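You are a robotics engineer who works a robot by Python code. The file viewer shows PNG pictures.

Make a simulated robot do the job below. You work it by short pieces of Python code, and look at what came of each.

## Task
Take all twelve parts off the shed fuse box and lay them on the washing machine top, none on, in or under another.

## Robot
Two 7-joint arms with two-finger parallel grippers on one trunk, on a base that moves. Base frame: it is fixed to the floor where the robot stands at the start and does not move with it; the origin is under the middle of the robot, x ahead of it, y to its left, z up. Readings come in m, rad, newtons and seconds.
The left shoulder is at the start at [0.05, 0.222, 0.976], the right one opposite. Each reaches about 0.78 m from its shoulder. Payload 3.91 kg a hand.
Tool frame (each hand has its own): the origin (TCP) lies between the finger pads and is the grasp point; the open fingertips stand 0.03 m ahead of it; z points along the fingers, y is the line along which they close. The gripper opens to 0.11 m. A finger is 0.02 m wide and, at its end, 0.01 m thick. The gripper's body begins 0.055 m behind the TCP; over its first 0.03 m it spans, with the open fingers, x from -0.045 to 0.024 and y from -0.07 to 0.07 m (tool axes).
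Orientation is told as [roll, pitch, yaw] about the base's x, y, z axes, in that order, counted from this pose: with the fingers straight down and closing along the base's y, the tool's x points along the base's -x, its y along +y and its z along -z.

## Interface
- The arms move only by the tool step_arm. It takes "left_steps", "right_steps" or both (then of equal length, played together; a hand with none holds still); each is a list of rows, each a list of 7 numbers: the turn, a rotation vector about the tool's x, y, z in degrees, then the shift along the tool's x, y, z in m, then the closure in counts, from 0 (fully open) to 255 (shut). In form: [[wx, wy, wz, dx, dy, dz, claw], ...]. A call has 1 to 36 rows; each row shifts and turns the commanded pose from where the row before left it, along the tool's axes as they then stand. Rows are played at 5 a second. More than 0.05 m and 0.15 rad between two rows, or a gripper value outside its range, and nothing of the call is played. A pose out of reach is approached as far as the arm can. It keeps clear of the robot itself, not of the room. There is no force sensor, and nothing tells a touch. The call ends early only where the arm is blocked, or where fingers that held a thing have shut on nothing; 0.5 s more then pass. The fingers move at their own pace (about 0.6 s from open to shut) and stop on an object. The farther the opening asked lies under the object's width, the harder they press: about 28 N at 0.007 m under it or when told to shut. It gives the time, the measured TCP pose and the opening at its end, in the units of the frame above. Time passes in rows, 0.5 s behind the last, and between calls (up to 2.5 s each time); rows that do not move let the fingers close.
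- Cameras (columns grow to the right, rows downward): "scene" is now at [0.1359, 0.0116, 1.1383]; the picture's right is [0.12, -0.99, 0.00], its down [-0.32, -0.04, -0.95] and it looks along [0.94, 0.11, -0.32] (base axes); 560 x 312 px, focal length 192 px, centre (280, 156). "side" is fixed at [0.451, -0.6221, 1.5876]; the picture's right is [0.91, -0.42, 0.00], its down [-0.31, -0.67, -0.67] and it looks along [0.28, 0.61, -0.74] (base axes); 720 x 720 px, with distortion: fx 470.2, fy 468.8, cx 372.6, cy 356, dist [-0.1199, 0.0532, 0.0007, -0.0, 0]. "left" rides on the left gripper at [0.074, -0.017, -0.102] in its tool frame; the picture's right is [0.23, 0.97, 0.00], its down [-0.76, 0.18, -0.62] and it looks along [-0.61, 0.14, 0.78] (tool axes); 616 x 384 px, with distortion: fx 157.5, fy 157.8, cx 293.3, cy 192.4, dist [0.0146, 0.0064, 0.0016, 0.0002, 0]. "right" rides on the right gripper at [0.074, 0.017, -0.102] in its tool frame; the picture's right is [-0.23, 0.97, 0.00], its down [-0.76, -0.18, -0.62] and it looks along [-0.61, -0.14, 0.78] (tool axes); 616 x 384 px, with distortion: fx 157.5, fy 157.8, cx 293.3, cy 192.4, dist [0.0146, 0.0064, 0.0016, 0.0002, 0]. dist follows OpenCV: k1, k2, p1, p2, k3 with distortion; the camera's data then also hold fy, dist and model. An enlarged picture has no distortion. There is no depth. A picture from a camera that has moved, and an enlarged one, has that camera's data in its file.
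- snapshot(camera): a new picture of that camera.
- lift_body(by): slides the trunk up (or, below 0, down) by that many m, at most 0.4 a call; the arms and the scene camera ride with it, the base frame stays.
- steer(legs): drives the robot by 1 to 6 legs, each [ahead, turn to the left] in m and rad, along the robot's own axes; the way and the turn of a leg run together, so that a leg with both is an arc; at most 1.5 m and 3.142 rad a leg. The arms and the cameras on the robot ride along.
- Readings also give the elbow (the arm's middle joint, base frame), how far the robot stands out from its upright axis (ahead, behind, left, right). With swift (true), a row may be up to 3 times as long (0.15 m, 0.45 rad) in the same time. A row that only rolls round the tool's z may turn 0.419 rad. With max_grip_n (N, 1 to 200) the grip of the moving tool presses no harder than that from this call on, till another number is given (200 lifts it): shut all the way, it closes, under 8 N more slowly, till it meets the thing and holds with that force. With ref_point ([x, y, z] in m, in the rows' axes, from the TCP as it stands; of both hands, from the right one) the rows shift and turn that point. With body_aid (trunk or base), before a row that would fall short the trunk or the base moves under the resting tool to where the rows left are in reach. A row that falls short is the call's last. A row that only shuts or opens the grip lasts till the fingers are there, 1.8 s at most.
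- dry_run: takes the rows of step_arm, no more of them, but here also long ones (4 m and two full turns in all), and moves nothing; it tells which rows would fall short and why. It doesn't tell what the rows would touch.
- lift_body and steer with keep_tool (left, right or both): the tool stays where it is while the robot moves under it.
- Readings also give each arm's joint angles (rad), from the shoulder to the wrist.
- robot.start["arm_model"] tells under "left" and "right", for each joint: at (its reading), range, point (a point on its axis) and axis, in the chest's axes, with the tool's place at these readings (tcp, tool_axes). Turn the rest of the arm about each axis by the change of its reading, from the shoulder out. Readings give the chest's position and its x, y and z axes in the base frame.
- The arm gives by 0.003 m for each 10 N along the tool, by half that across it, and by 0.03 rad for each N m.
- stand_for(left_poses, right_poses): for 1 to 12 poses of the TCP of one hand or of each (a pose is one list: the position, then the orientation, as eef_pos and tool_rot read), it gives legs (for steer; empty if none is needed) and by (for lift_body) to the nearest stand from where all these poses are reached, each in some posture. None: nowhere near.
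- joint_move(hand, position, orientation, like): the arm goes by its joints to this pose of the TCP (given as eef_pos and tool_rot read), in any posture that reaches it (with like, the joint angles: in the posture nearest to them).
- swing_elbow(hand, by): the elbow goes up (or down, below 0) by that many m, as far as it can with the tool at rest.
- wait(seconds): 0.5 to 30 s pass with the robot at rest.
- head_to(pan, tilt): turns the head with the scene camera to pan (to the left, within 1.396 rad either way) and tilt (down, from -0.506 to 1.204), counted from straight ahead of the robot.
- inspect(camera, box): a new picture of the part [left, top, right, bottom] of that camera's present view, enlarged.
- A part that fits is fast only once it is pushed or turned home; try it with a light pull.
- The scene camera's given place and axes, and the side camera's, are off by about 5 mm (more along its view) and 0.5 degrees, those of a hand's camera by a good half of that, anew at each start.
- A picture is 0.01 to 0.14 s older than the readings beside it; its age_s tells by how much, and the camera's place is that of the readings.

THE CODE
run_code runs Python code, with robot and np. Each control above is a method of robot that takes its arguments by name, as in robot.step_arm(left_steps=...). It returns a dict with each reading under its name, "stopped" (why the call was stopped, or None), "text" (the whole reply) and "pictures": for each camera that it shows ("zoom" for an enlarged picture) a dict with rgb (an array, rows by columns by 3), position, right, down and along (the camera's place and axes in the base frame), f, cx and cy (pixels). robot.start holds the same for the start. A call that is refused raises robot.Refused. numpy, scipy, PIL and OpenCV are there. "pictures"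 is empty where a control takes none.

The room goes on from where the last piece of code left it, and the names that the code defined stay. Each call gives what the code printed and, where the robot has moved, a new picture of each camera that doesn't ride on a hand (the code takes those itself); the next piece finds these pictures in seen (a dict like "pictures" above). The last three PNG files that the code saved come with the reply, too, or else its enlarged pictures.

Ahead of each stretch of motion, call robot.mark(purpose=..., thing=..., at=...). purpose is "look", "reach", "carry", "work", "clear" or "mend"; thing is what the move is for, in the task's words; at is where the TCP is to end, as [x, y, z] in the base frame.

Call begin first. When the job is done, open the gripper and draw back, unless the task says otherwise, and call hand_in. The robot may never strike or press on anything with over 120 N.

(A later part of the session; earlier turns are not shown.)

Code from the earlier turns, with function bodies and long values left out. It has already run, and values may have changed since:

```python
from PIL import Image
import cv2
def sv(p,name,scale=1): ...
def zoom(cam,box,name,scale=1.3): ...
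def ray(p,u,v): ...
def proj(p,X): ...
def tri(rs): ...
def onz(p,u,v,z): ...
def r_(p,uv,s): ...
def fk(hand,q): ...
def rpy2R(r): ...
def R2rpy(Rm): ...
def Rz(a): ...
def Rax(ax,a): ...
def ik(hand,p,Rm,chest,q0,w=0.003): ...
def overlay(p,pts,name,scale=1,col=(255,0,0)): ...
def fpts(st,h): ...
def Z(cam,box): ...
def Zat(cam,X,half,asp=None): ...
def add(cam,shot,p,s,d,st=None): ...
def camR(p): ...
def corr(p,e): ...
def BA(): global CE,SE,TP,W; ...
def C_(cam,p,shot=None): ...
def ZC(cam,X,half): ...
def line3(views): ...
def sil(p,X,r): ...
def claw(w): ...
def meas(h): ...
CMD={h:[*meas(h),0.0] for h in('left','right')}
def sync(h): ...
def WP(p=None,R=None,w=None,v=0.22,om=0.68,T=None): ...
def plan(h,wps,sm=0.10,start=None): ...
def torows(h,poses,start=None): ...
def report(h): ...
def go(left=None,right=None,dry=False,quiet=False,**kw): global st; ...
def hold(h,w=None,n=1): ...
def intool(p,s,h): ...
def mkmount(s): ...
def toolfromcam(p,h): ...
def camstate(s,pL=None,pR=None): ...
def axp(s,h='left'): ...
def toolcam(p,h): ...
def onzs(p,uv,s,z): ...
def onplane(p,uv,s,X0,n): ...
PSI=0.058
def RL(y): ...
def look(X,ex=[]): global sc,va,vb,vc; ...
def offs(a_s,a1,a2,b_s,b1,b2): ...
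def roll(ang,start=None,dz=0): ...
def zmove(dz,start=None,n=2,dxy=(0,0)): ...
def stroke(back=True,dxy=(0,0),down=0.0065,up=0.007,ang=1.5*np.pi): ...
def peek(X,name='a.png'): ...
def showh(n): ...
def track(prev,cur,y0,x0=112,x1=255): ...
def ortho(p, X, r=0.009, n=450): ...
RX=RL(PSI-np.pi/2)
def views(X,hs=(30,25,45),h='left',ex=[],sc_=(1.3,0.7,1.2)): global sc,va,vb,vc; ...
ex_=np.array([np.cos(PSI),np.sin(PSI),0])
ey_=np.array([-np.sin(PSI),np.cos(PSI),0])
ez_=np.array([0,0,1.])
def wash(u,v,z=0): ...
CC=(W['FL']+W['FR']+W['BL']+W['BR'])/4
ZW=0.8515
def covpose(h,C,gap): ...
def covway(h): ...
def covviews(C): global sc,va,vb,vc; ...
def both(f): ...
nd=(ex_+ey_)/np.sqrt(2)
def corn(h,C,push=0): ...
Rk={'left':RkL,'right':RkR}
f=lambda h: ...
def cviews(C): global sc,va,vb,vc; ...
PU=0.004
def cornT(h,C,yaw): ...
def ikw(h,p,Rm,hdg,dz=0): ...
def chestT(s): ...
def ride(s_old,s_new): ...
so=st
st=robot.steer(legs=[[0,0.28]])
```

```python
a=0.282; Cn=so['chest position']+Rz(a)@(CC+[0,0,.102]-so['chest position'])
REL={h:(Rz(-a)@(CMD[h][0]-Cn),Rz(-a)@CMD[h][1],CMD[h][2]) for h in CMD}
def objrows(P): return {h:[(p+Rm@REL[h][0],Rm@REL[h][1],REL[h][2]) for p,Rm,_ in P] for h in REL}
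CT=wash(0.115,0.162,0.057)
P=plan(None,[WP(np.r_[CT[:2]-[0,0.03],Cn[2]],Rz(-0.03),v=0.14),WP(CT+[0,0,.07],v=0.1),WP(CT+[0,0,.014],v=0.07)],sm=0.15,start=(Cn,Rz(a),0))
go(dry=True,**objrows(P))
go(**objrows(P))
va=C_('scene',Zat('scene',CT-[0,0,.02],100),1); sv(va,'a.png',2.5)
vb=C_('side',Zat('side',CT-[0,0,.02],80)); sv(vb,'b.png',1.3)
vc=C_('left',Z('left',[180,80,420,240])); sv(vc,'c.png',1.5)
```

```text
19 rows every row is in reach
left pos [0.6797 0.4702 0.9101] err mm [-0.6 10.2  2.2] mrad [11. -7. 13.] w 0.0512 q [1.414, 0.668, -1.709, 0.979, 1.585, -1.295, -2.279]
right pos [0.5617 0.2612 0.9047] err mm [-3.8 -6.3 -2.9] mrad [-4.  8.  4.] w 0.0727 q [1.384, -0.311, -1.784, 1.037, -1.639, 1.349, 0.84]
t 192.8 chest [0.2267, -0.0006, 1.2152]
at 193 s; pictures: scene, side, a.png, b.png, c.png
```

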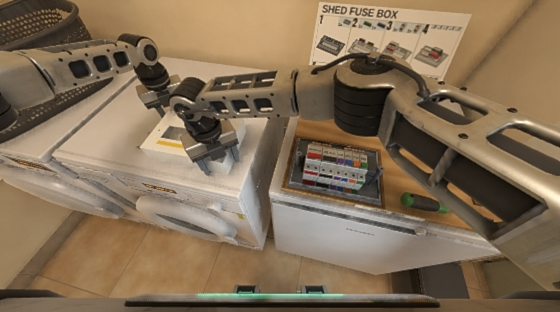

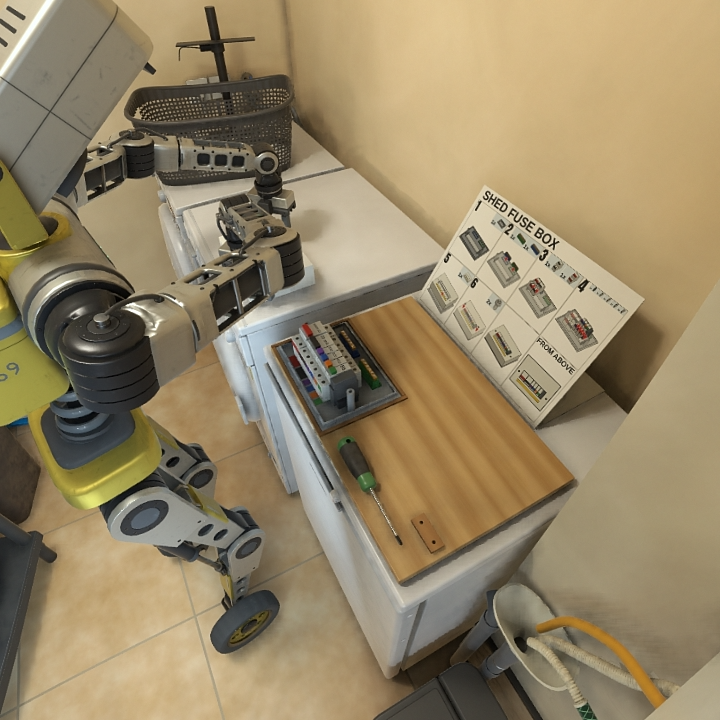

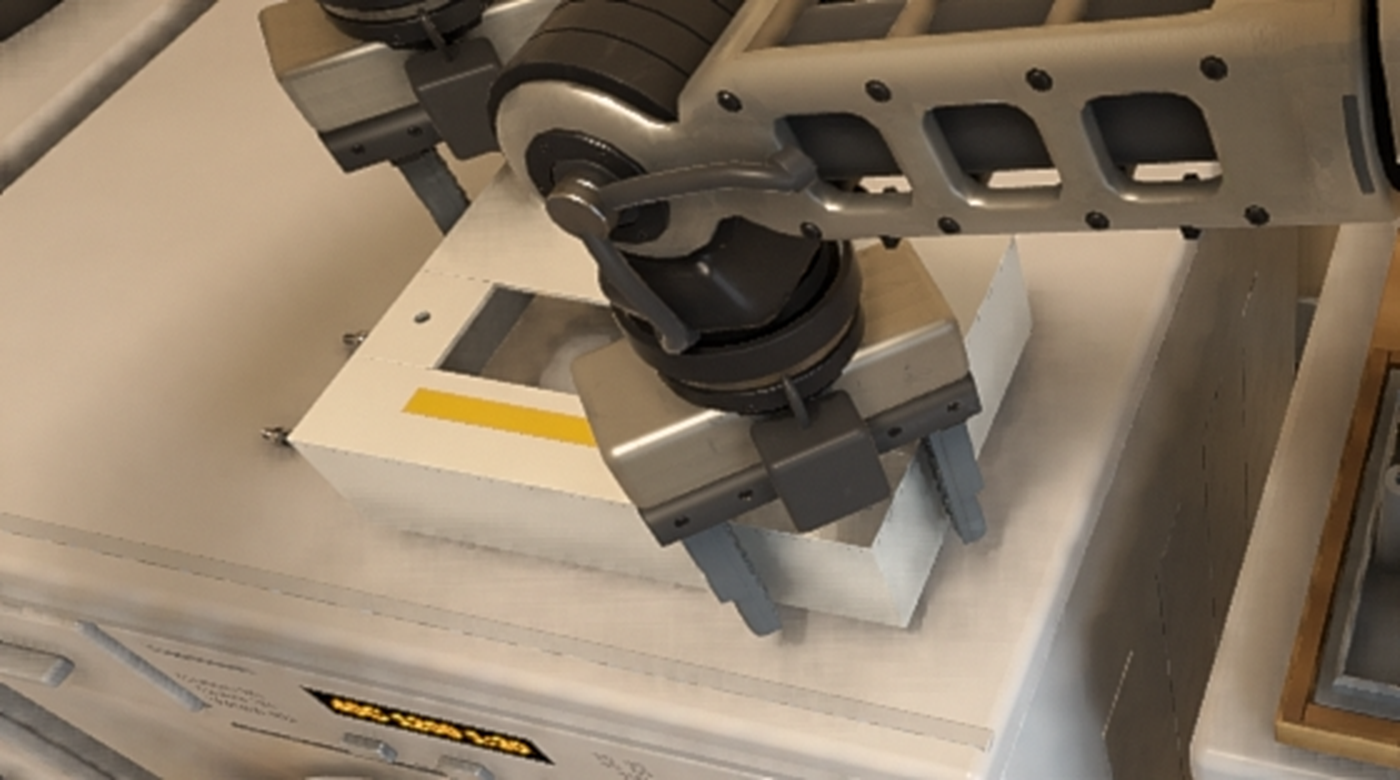

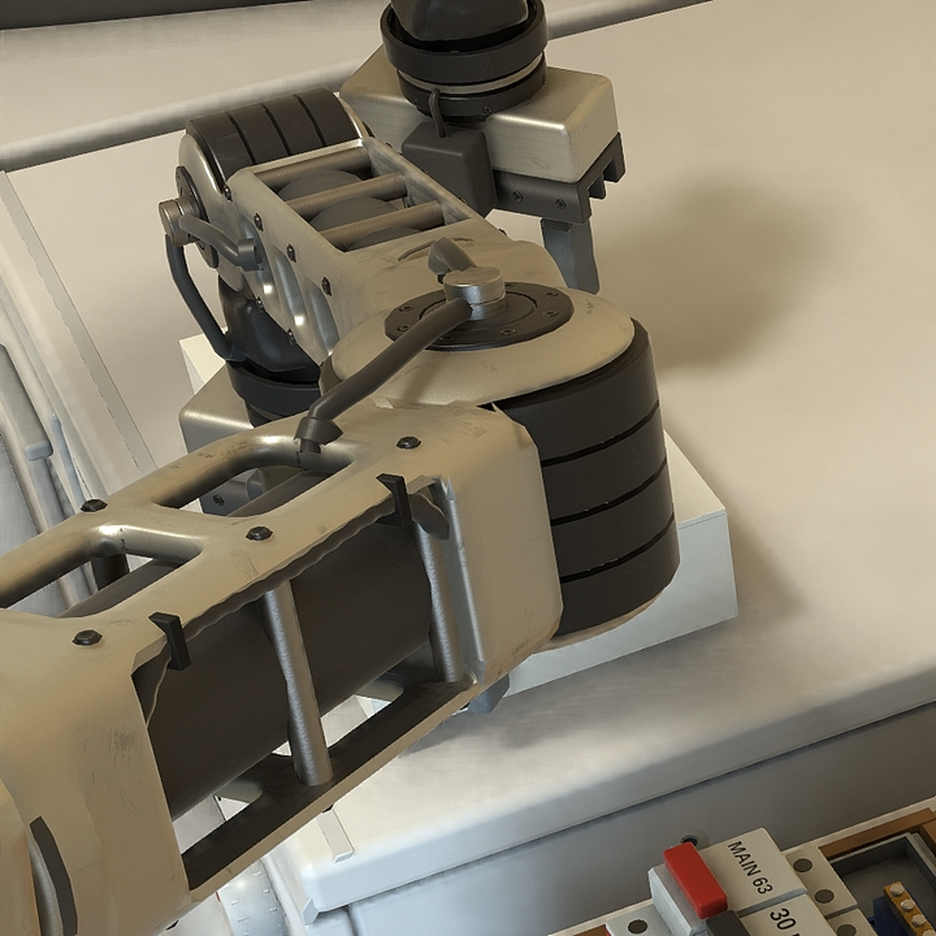

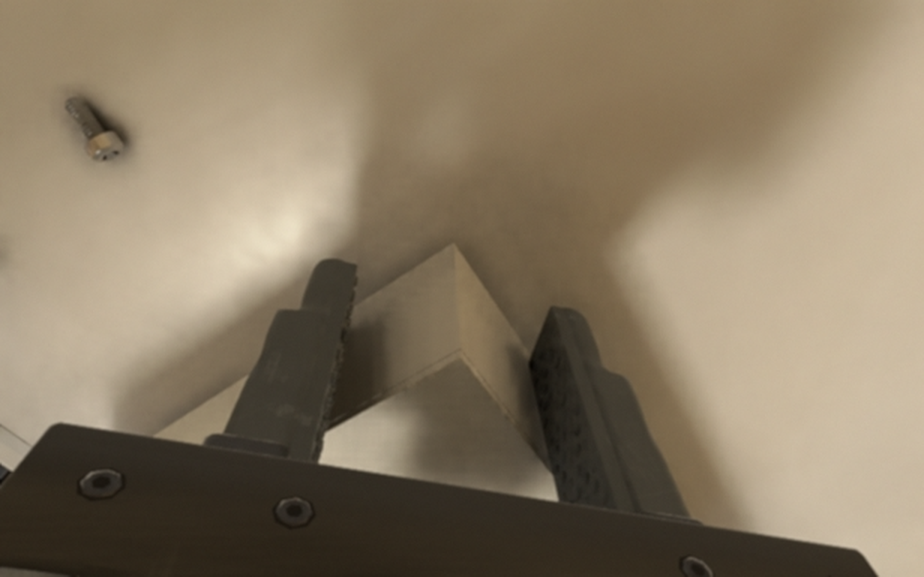

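```python
Xb,e=tri([r_(va,(1032,325),2.5),r_(vb,(737,616),1.3)]); Xt,e2=tri([r_(va,(1013,238),2.5),r_(vb,(724,508),1.3)]); print(Xb,e,Xt,e2)
gap=float(np.clip(Xb[2]-ZW,0.008,0.015))+0.001
go(**objrows(plan(None,[WP(CT+[0,0,.014-gap],v=0.02)],start=P[-1])))
BC=np.array([0.645,-0.033,0.90])
ob1=C_('scene',Zat('scene',BC,62),1); ob2=C_('side',Zat('side',BC,68)); sv(ob1,'a.png',2.5); sv(ob2,'b.png',1.8)
vb=C_('side',Zat('side',Xb,25)); vc=C_('left',Z('left',[180,80,420,240]))
Image.fromarray(np.hstack([cv2.resize(vb['rgb'],(385,385))[:vc['rgb'].shape[0]],vc['rgb']])).save('c.png')
```

```text
[0.7043 0.2527 0.8644] [0.1, 0.1] [0.7036 0.2526 0.9202] [0.9, 0.9]
left pos [0.6796 0.4708 0.8957] err mm [-0.7 10.8  1.7] mrad [ 7. -6.  9.] w 0.0512 q [1.382, 0.649, -1.703, 0.939, 1.585, -1.274, -2.3]
right pos [0.5603 0.262  0.8918] err mm [-5.2 -5.5 -1.9] mrad [-7.  7.  0.] w 0.0727 q [1.356, -0.323, -1.801, 1.005, -1.649, 1.332, 0.827]
t 194.3 chest [0.2265, -0.0008, 1.2153]
at 194 s; pictures: scene, side, a.png, b.png, c.png
```

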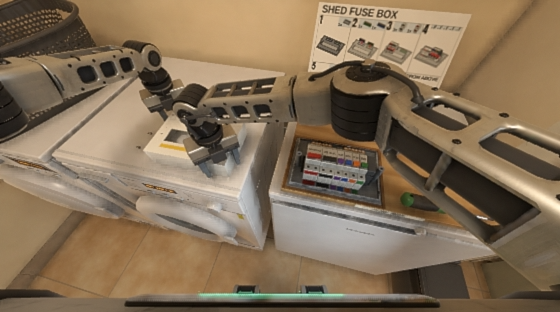

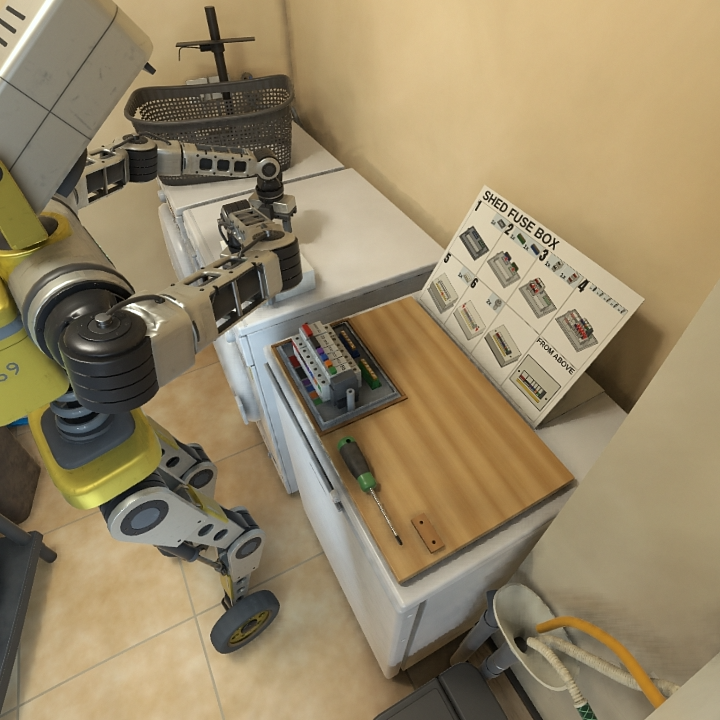

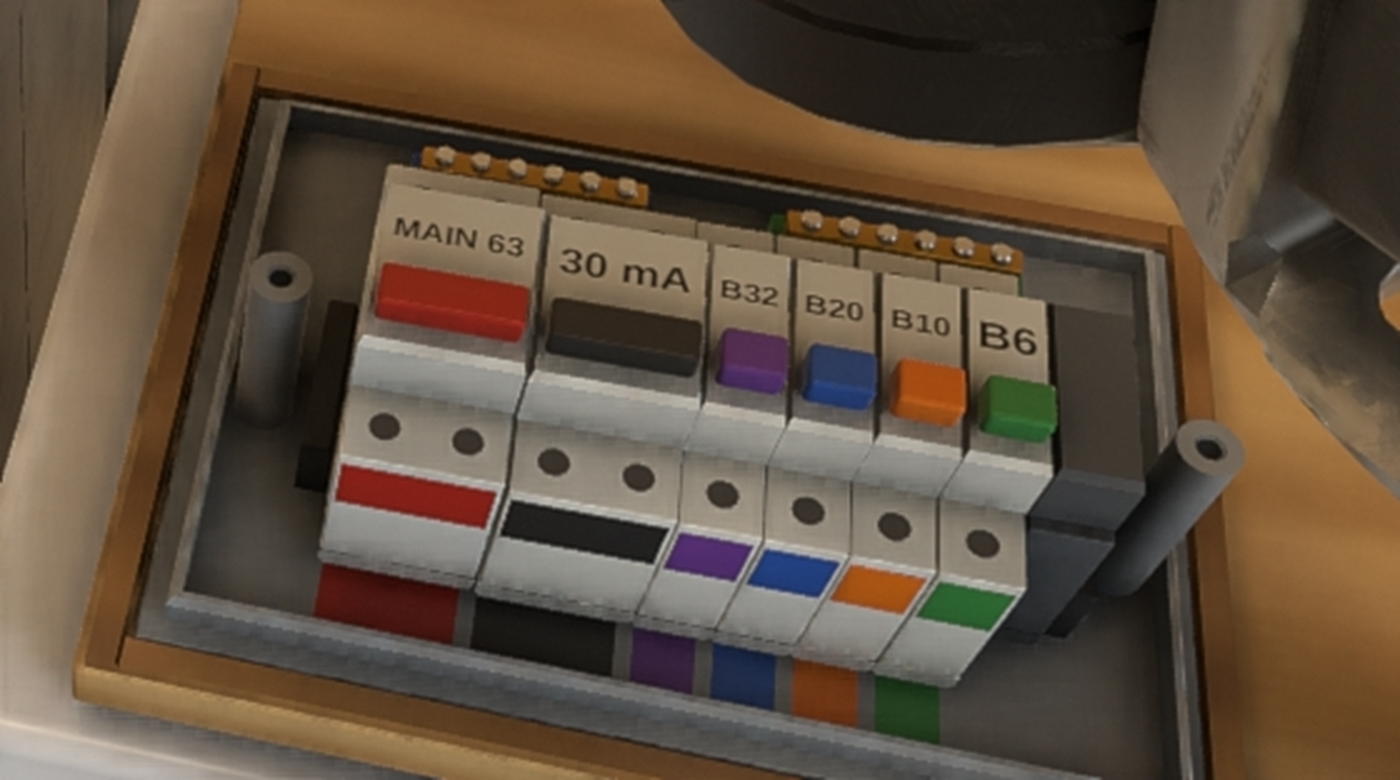

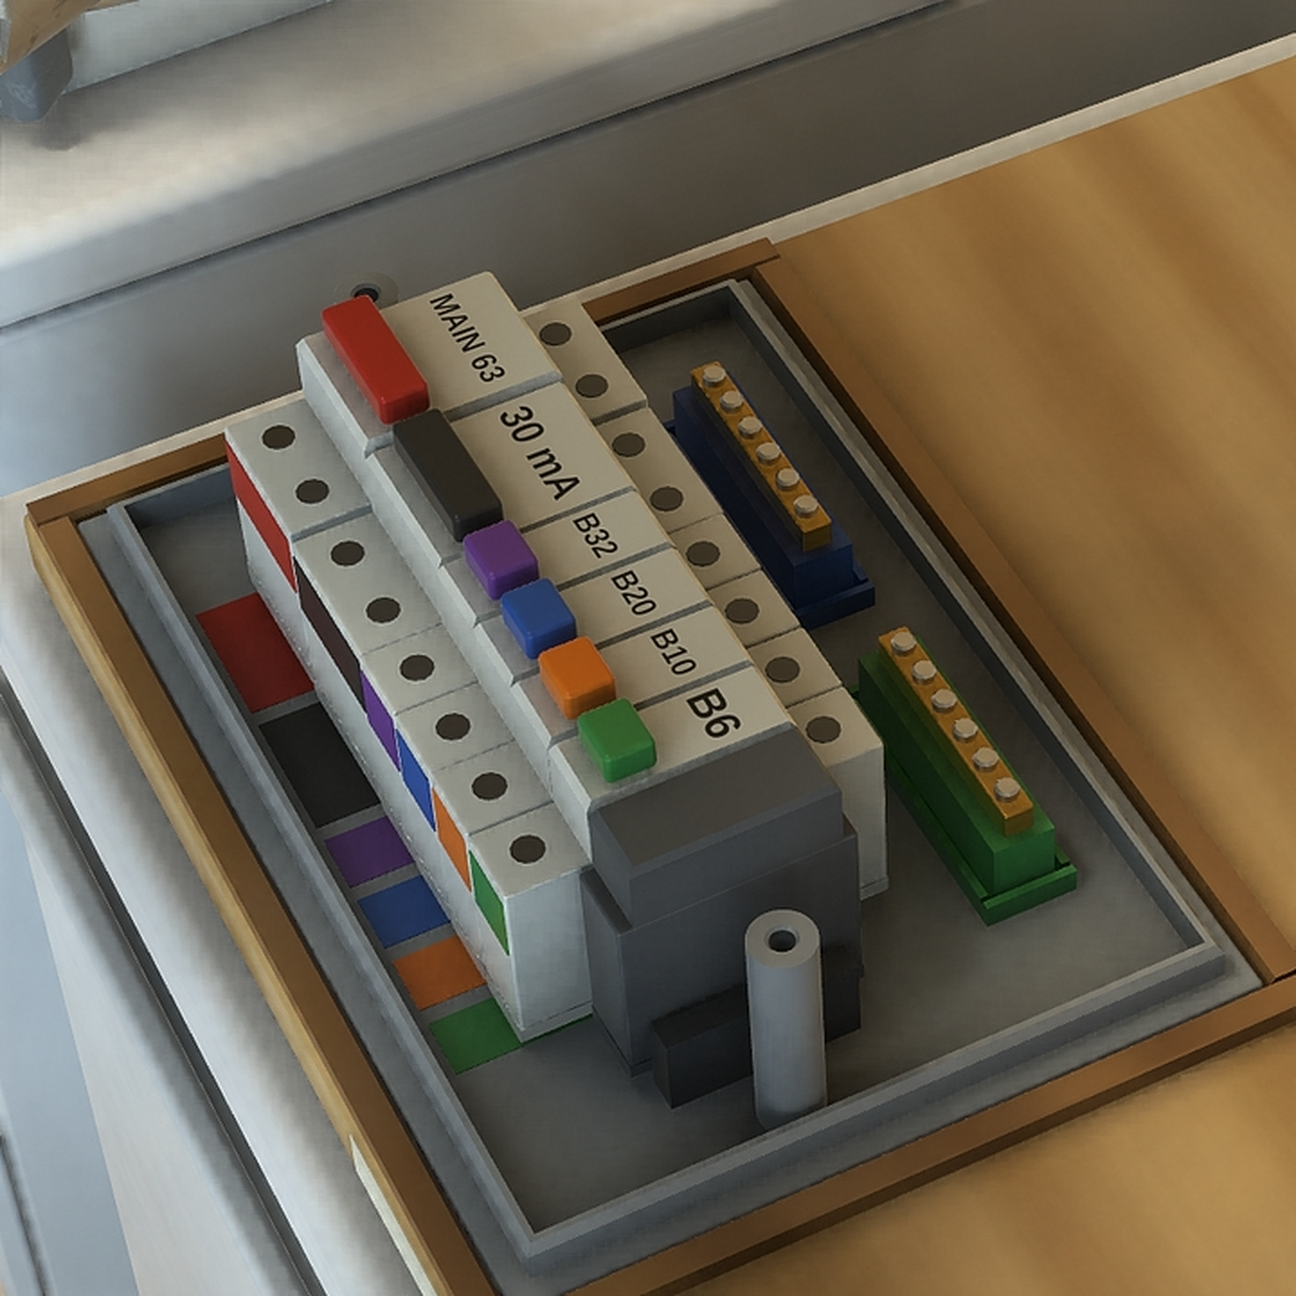

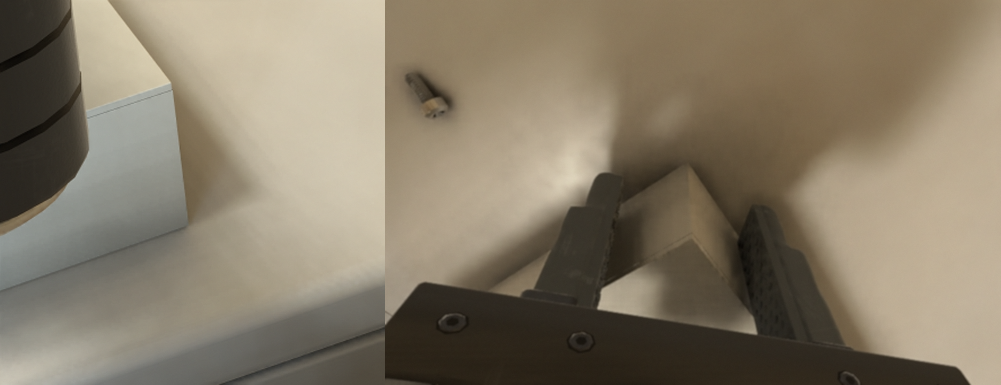

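```python
M0=(W['sL']+W['sR'])/2; M0[2]=0
def box(u,v,z): return M0+u*ex_+v*ey_+z*ez_
def inbox(X): return np.round(np.array([(X-M0)@ex_,(X-M0)@ey_,X[2]])*1000,1)
for k,(s1,s2) in dict(postR=((1210,450),(782,938)),postL=((281,277),(367,292)),dM=((384,426),(277,437)),d32=((722,494),(417,667)),d6=((983,543),(527,849)),b6top=((1026,588),(505,896)),b6bot=((958,686),(521,1040)),blF=((1143,490),(629,880)),blB=((1132,310),(838,795)),bl1=((444,155),(712,374)),bl6=((626,186),(805,505)),g1=((811,218),(901,640)),g6=((1002,252),(1008,790))).items():
    X,e=tri([r_(ob1,s1,2.5),r_(ob2,s2,1.8)]); print(k,inbox(X),e)
print('b6 back',inbox(onplane(ob2,(882,750),1.8,box(0,-.063,0),ey_)),'blank bottom',inbox(onplane(ob2,(634,1076),1.8,box(0,-.081,0),ey_)),'blank step',inbox(onplane(ob2,(619,934),1.8,box(0,-.081,0),ey_)))
print('floor',inbox(onzs(ob2,(990,925),1.8,0.8722)),inbox(onzs(ob2,(1076,890),1.8,0.8722)),inbox(onzs(ob2,(1224,968),1.8,0.8722)))
```

```text
postR [  -0.5 -100.1  925. ] [0.4, 0.4]
postL [ -0.7  99.5 925.3] [0.3, 0.3]
dM [-33.1  71.2 922.4] [0.1, 0.1]
d32 [-32.5  -0.8 920.9] [0.0, 0.0]
d6 [-32.5 -54.3 921.2] [0.1, 0.1]
b6top [-41.1 -62.8 921.1] [0.1, 0.1]
b6bot [-41.9 -63.7 876.8] [0.1, 0.1]
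blF [-22.3 -81.3 935.6] [0.4, 0.4]
blB [ 22.3 -81.1 936.2] [1.2, 1.2]
bl1 [ 65.   67.3 898.2] [0.1, 0.1]
bl6 [ 65.3  22.3 898. ] [0.2, 0.2]
g1 [ 65.2 -22.3 898.5] [0.1, 0.1]
g6 [ 65.9 -67.8 897.5] [0.2, 0.2]
b6 back [ 40.  -63.  919.2] blank bottom [-25.4 -81.  874.9] blank step [-25.5 -81.  920.4]
floor [ 55.5 -79.2 872.2] [ 75.4 -79.5 872.2] [  91.9 -111.4  872.2]
at 194 s; pictures: none, as the robot has not moved
```

```python
ch=np.array(st['chest position']); turn=-0.32
pre=lambda p:ch+Rz(-turn)@(np.array(p)-ch)
pk=np.array([0.60,-0.36,1.0])
robot.mark(purpose='clear',thing='fuse box cover',at=pre(box(0,-.077,1.0)).tolist())
pl_,pr_=CMD['left'][0],CMD['right'][0]
CMD['left'][2]=claw(0.048); CMD['right'][2]=claw(0.069)
pl=plan('left',[WP(pl_+nd*0.005,w=0.09,T=0.7),WP(T=0.3),WP(pl_+nd*0.007+[0,0,.06],v=0.1),WP(pl_+[0,-.04,.105],v=.15),WP(pre(box(0,-.077,1.0)),Rz(-turn)@RX,0.07)])
pr=plan('right',[WP(pr_-nd*0.005,w=0.11,T=0.7),WP(T=0.3),WP(pr_-nd*0.007+[0,0,.06],v=0.1),WP(pr_+[0,-.04,.105],v=.15),WP(pre(pk),Rz(-turn)@rpy2R([0,0,PSI-np.pi/2]),v=0.24)])
go(left=pl,right=pr)
robot.mark(purpose='reach',thing='blank module',at=box(0,-.077,0.933).tolist())
so=st; st=robot.steer(legs=[[0,turn]]); print(st['stopped'],st['robot x, y, heading']); ride(so,st); report('left'); report('right')
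va=C_('scene',Zat('scene',wash(.15,.2,0.02),110),1); sv(va,'a.png',2)
```

```text
left pos [0.6456 0.0219 0.9998] err mm [-2.1 -1.7 -0.2] mrad [ 3.  4. -3.] w 0.0703 q [1.578, -0.066, -1.669, 1.353, 1.597, -1.482, -0.059]
right pos [ 0.6925 -0.2251  0.999 ] err mm [-1.5 -0.8 -1. ] mrad [ 2. -0.  1.] w 0.1095 q [1.639, 1.311, -1.747, 1.965, -1.597, 1.459, -1.012]
t 199.1 chest [0.2266, 0.0003, 1.2167]
None [0.2287, -0.0059, -0.04]
left pos [ 0.6333 -0.1128  1.0005] err mm [-0.2 -1.6  0.5] mrad [ 3.  4. -4.] w 0.0703 q [1.578, -0.065, -1.669, 1.353, 1.595, -1.484, -0.063]
right pos [ 0.5966 -0.3609  0.9983] err mm [-2.  -0.  -1.7] mrad [ 1. -2. -2.] w 0.1095 q [1.637, 1.309, -1.745, 1.97, -1.599, 1.461, -1.004]
at 201 s; pictures: scene, side, a.png
```

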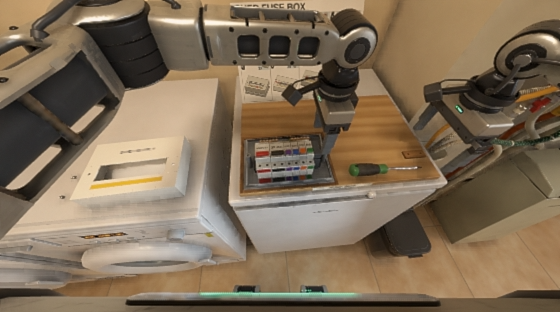

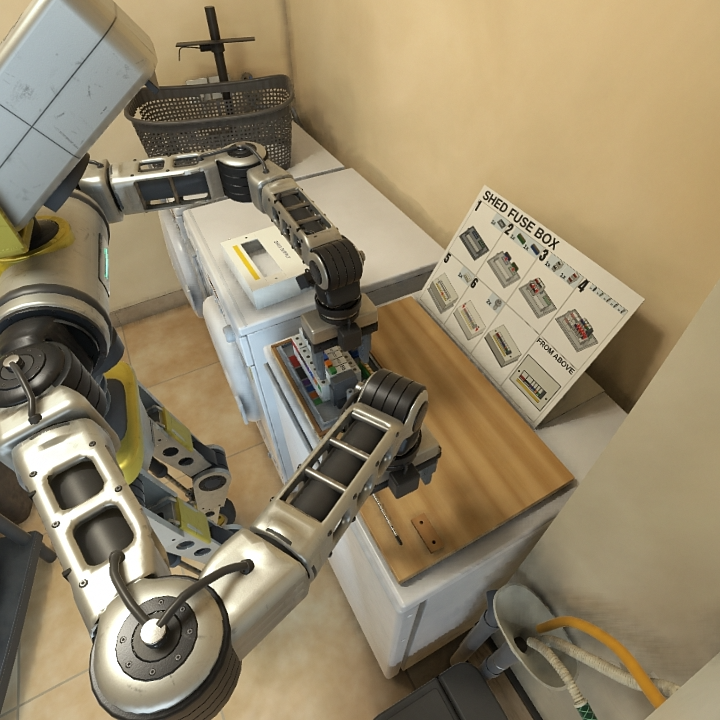

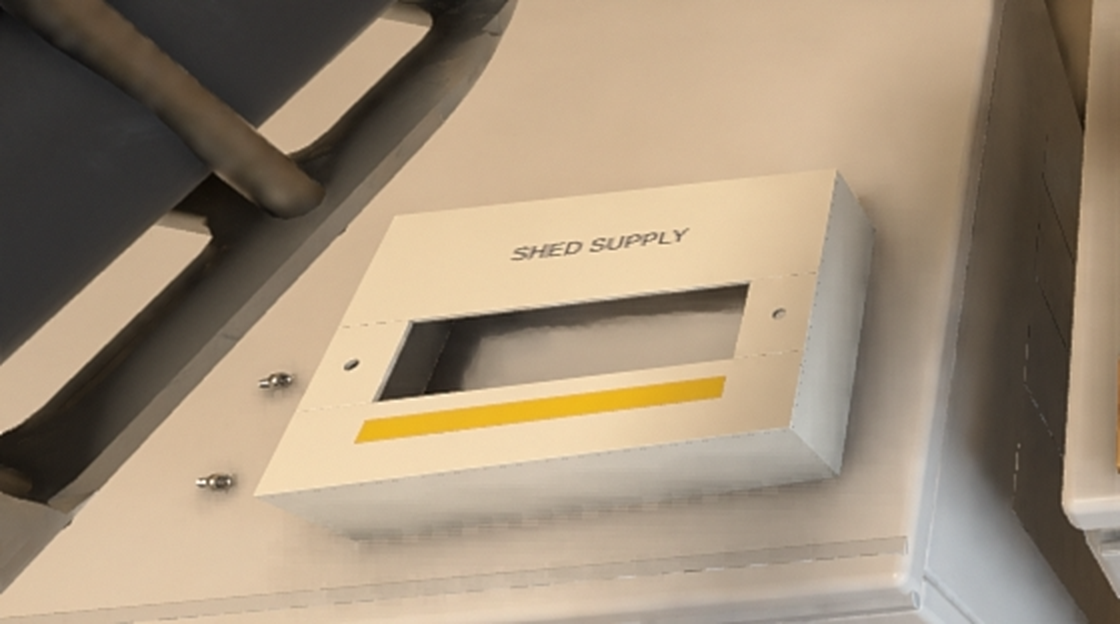

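```python
def inwash(X): d=X-wash(0,0); return np.round(np.array([d@ex_,d@ey_,d[2]])*1000,1)
for uv in((835,169),(396,215),(254,496),(791,427)): print(inwash(onzs(va,uv,2,ZW+.057)))
BIAS=np.array([0.0016,0.0003,-0.0005])
pM=box(0,-.077,0.932)+BIAS
go(left=plan('left',[WP(pM+[0,0,.04],RX,v=0.1),WP(pM,v=0.06)]))
views(box(0,-.072,0.915),hs=(50,45,95))
```

```text
[196.1  46.4  57. ]
[185.1 273.8  57. ]
[ 25.2 265.4  57. ]
[37.  36.6 57. ]
left pos [ 0.635  -0.1115  0.9309] err mm [-0.6 -1.6 -0.6] mrad [ 4.  3. -8.] w 0.0703 q [1.45, -0.08, -1.745, 1.295, 1.496, -1.388, -0.086]
t 202.4 chest [0.2266, 0.0004, 1.2167]
at 202 s; pictures: scene, side, a.png, b.png, c.png
```

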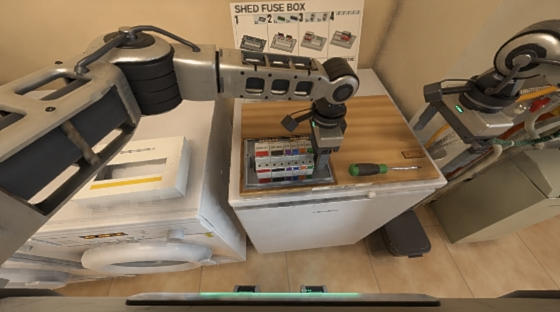

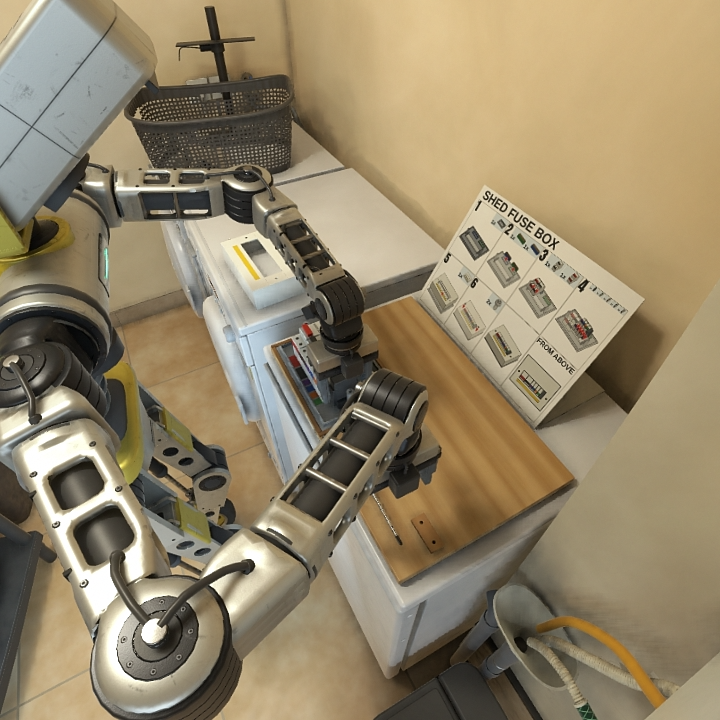

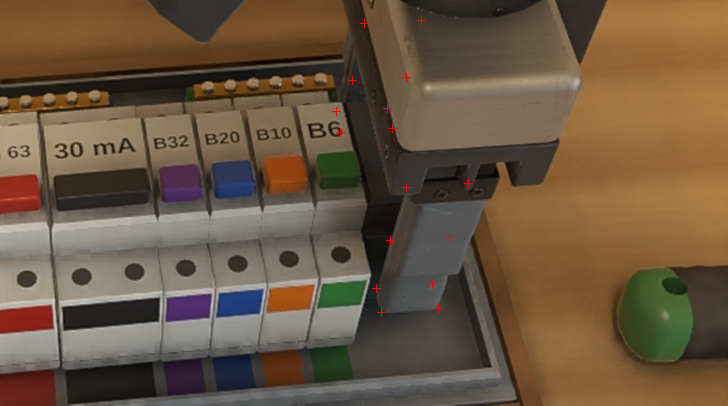

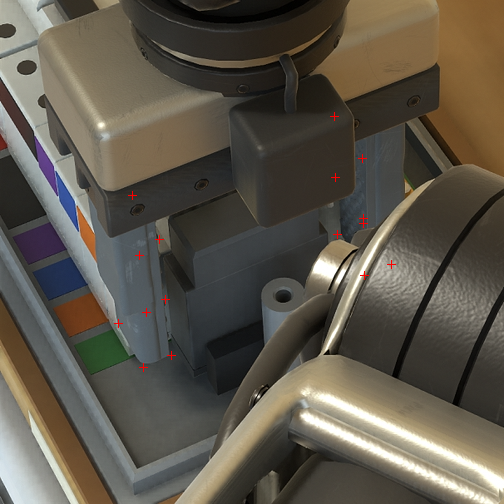

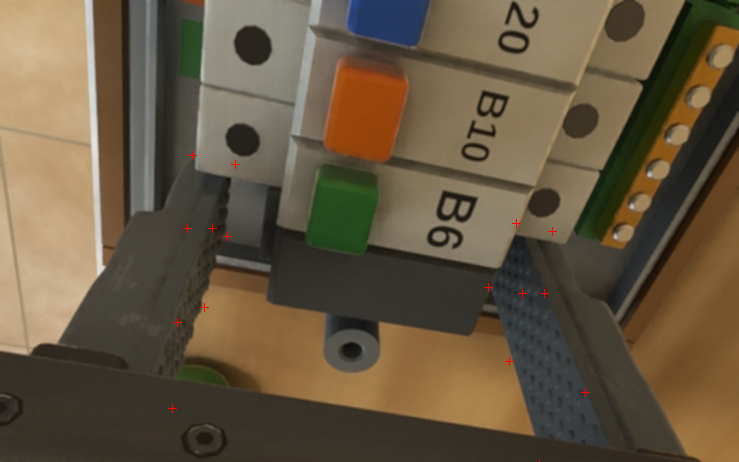

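```python
go(left=hold('left',0))
robot.mark(purpose='work',thing='blank module',at=(pM+[0,0,.01]).tolist())
go(left=plan('left',[WP(pM+[0,0,.010],v=0.015)]))
views(box(0,-.072,0.915),hs=(50,45,95))
```

```text
left pos [ 0.6351 -0.1114  0.931 ] err mm [-0.5 -1.5 -0.5] mrad [ 6.  3. -1.] w 0.051 q [1.449, -0.08, -1.744, 1.295, 1.494, -1.388, -0.079]
t 203.4 chest [0.2267, 0.0004, 1.2167]
left pos [ 0.6342 -0.1112  0.9407] err mm [-1.4 -1.3 -0.8] mrad [ 4.  3. -0.] w 0.051 q [1.464, -0.075, -1.73, 1.309, 1.504, -1.403, -0.073]
t 204.7 chest [0.2267, 0.0003, 1.2167]
at 205 s; pictures: scene, side, a.png, b.png, c.png
```

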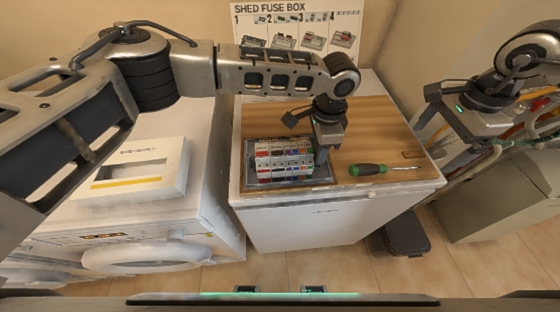

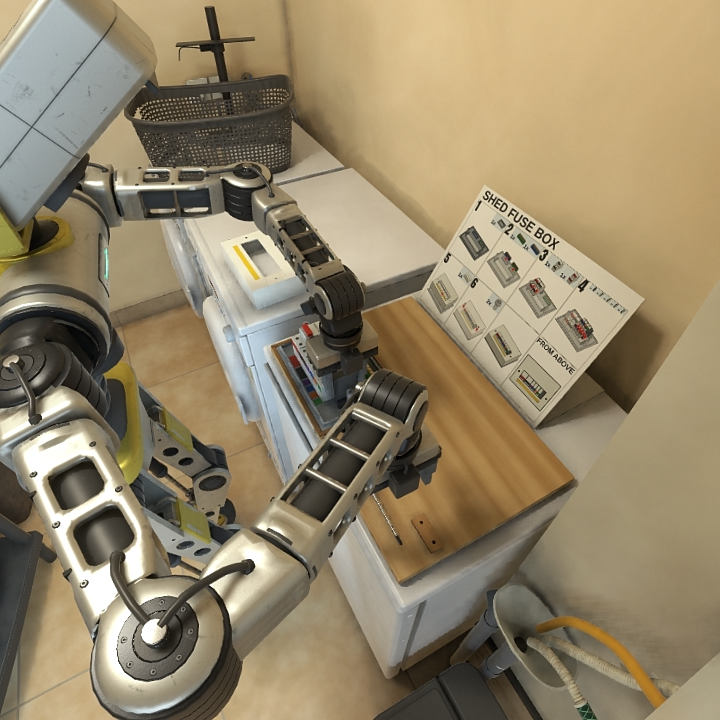

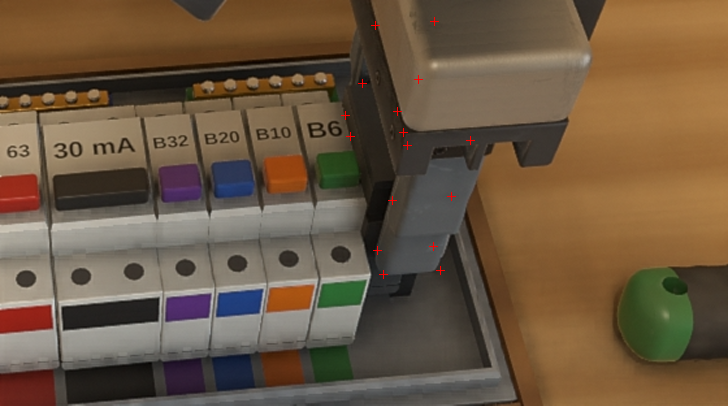

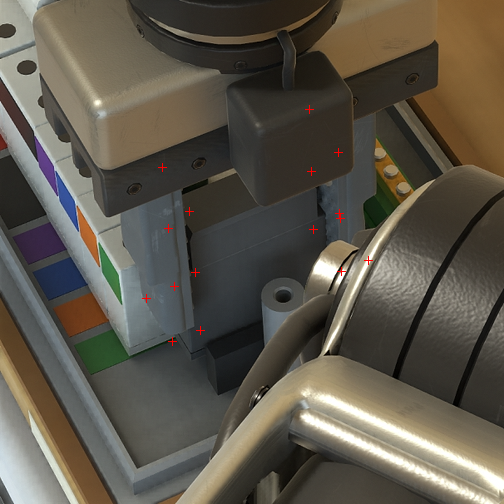

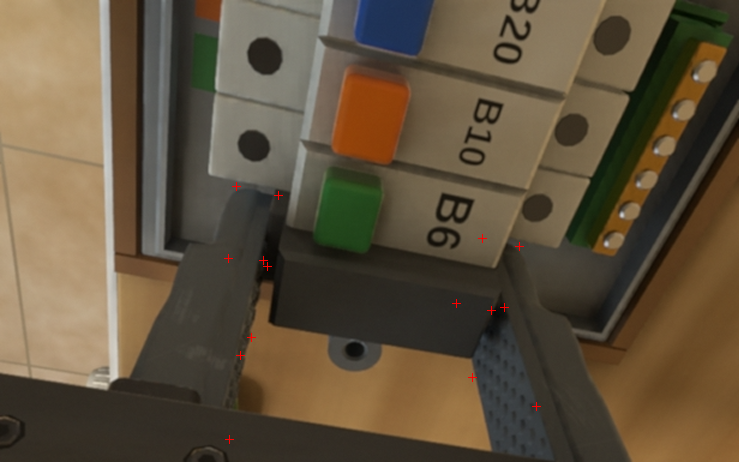

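```python
def carry(name,pP,zc=1.018,away=-0.003):
    p=CMD['left'][0]; robot.mark(purpose='carry',thing=name,at=pP.tolist())
    d=pP-p; d[2]=0; d/=np.linalg.norm(d)
    go(left=plan('left',[WP(p+[0,0,.018],v=0.06),WP(np.r_[(p+ey_*away)[:2],zc],v=0.13),WP(np.r_[(pP-d*0.04)[:2],zc-0.012],v=0.23),WP(pP+[0,0,.06],v=0.16),WP(pP+[0,0,.012],v=0.12),WP(pP,v=0.03)]))
pP=wash(0.272,0.05-0.005,0.0570)+BIAS
carry('blank module',pP)
views(wash(0.272,0.05,0.015),hs=(35,30,95),ex=[wash(0.272+a,0.05+b) for a in(-.0255,.0255) for b in(-.009,.009)])
```

```text
left pos [0.7867 0.2544 0.9092] err mm [-0.5 -2.   1.2] mrad [ 4.  3. -0.] w 0.051 q [1.419, 0.656, -1.721, 1.131, 1.557, -1.302, -0.986]
t 209.0 chest [0.2266, 0.0003, 1.2168]
at 209 s; pictures: scene, side, a.png, b.png, c.png
```

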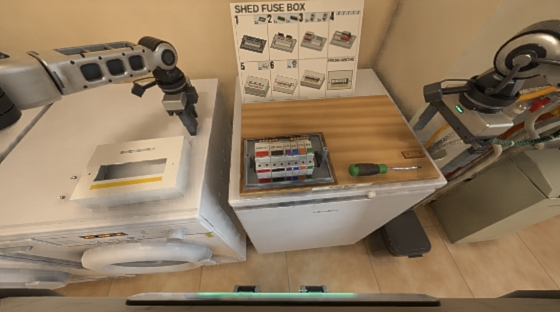

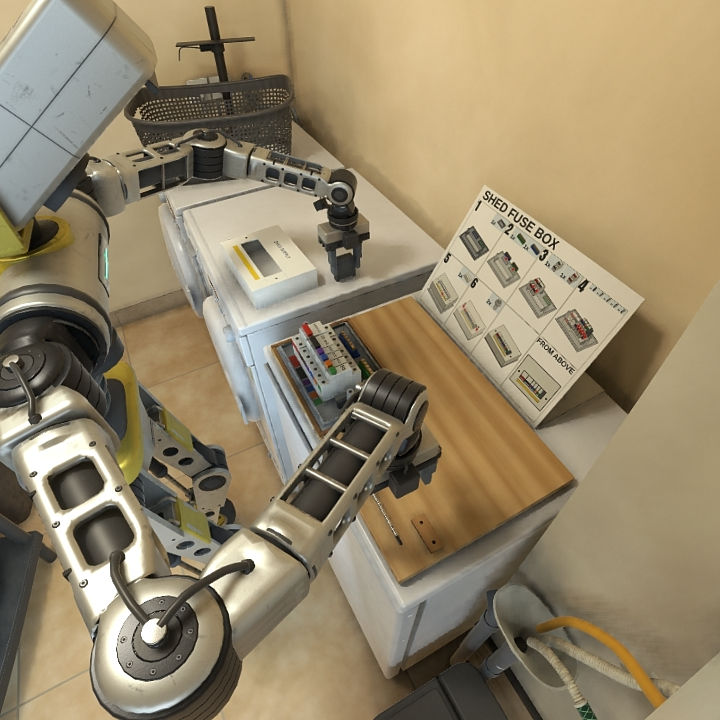

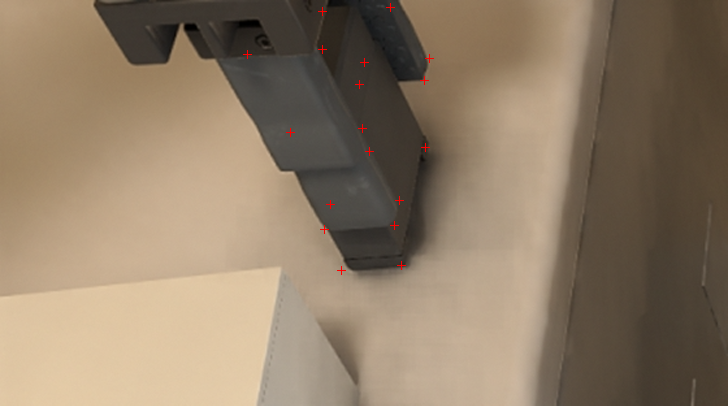

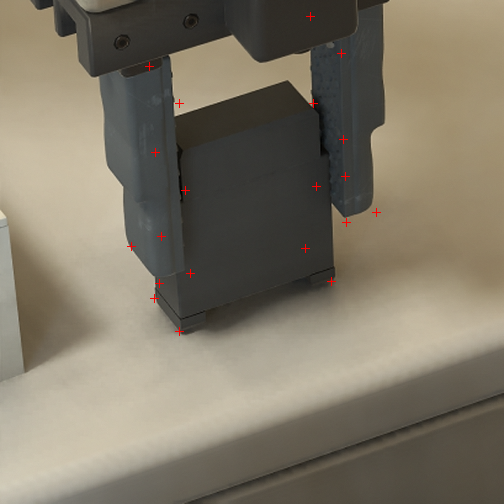

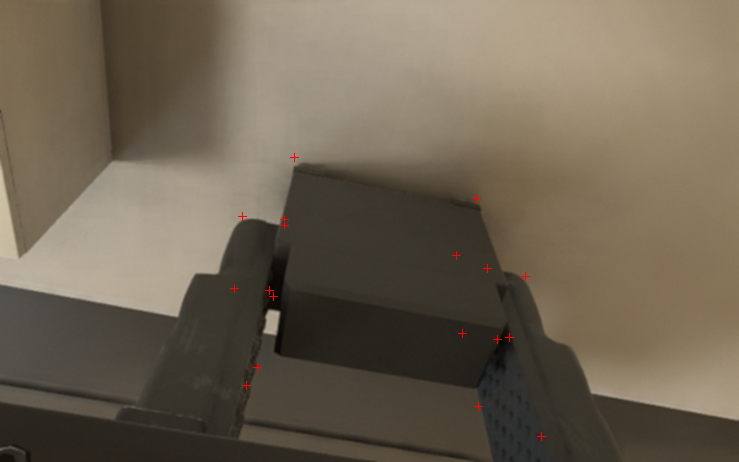

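```python
def nextpick(prev,name,wrel,pM,wopen=0.10,ztr=0.995):
    p=CMD['left'][0]; robot.mark(purpose='clear',thing=prev,at=(p+[0,0,.06]).tolist())
    go(left=hold('left',wrel),quiet=True)
    robot.mark(purpose='reach',thing=name,at=pM.tolist())
    d=pM-p; d[2]=0; d/=np.linalg.norm(d)
    go(left=plan('left',[WP(np.r_[p[:2],0.962],v=0.12),WP(np.r_[(p+d*0.04)[:2],ztr-0.005],v=0.18),WP(np.r_[pM[:2],ztr],w=wopen,v=0.23),WP(pM+[0,0,.035],v=0.09),WP(pM,v=0.06)]))
def pull(name,wexp):
    go(left=hold('left',0),quiet=True); print(name,'width',st['left_width']); assert abs(st['left_width']-wexp)<0.005
    p=CMD['left'][0]+[0,0,.010]; robot.mark(purpose='work',thing=name,at=p.tolist())
    go(left=plan('left',[WP(p,v=0.015)]))
nextpick('blank module','breaker B6',0.068,box(0,-.0585,0.933)+BIAS)
views(box(0,-.054,0.915),hs=(50,45,110))
```

```text
left pos [ 0.6311 -0.0926  0.9331] err mm [-3.4 -1.2  0.6] mrad [ 2.  3. -0.] w 0.1009 q [1.454, -0.009, -1.738, 1.389, 1.484, -1.391, -0.059]
t 213.7 chest [0.2266, 0.0001, 1.2155]
at 214 s; pictures: scene, side, a.png, b.png, c.png
```

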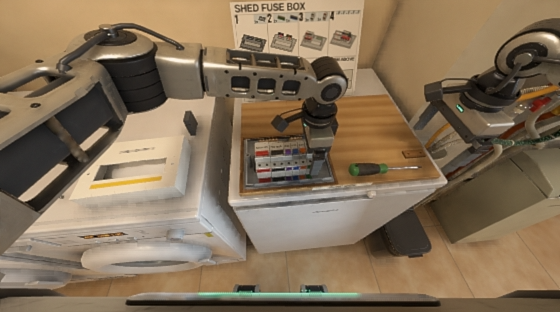

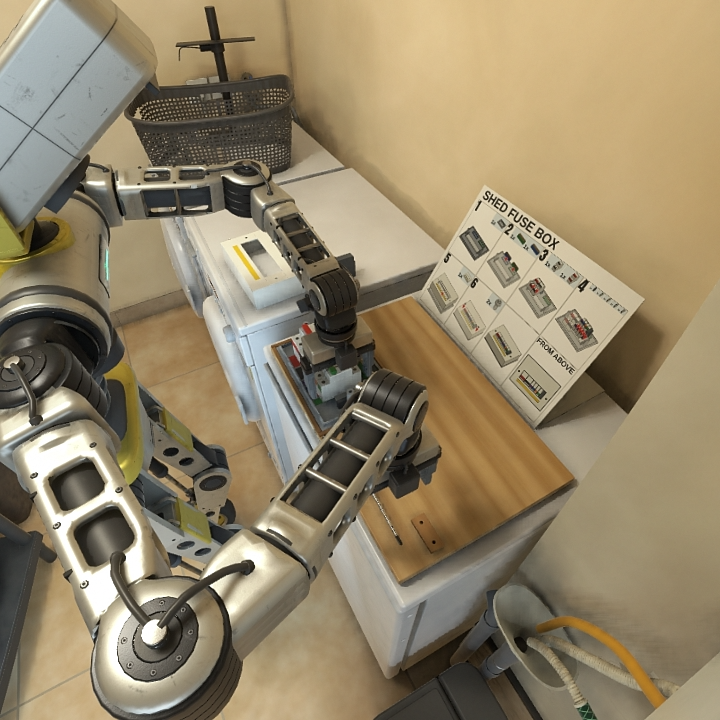

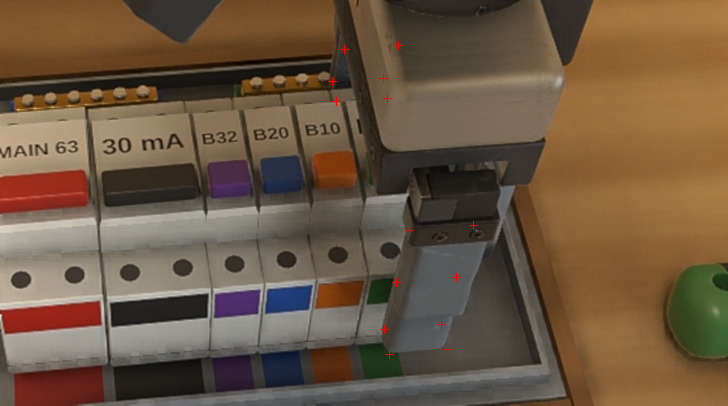

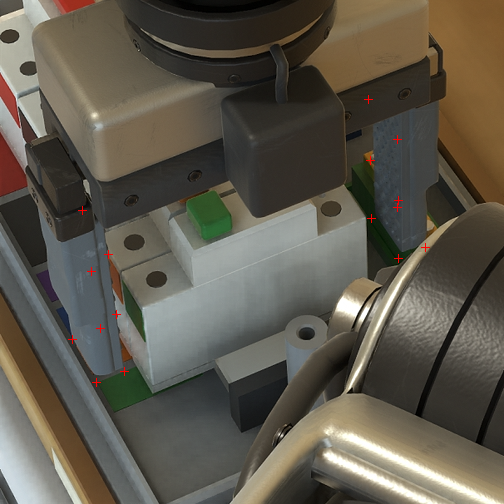

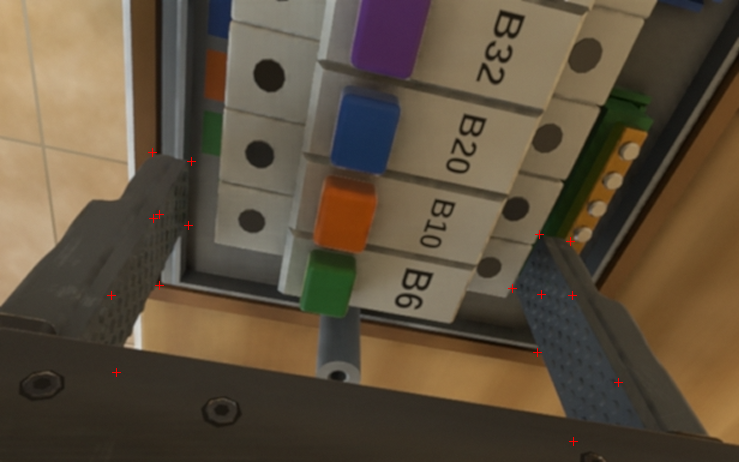

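```python
print(inbox(sc['left_eef_pos']))
pull('breaker B6',0.082)
def quick(X,hs=(50,45)):
    global sc
    sc=camstate(st); a=Zat('scene',X,hs[0])['rgb']; b=Zat('side',X,hs[1])['rgb']
    Image.fromarray(np.hstack([cv2.resize(a,(int(a.shape[1]*450/a.shape[0]),450),interpolation=cv2.INTER_CUBIC),cv2.resize(b,(450,450),interpolation=cv2.INTER_AREA)])).save('a.png')
quick(box(0,-.054,0.915))
```

```text
[ -2.3 -61.1 933.6]
breaker B6 width 0.0815
left pos [ 0.6324 -0.0929  0.9413] err mm [-2.1 -1.5 -1.2] mrad [ 2.  3. -0.] w 0.0815 q [1.468, -0.003, -1.724, 1.4, 1.492, -1.405, -0.054]
t 216.1 chest [0.2267, 0.0001, 1.2155]
at 216 s; pictures: scene, side, a.png
```

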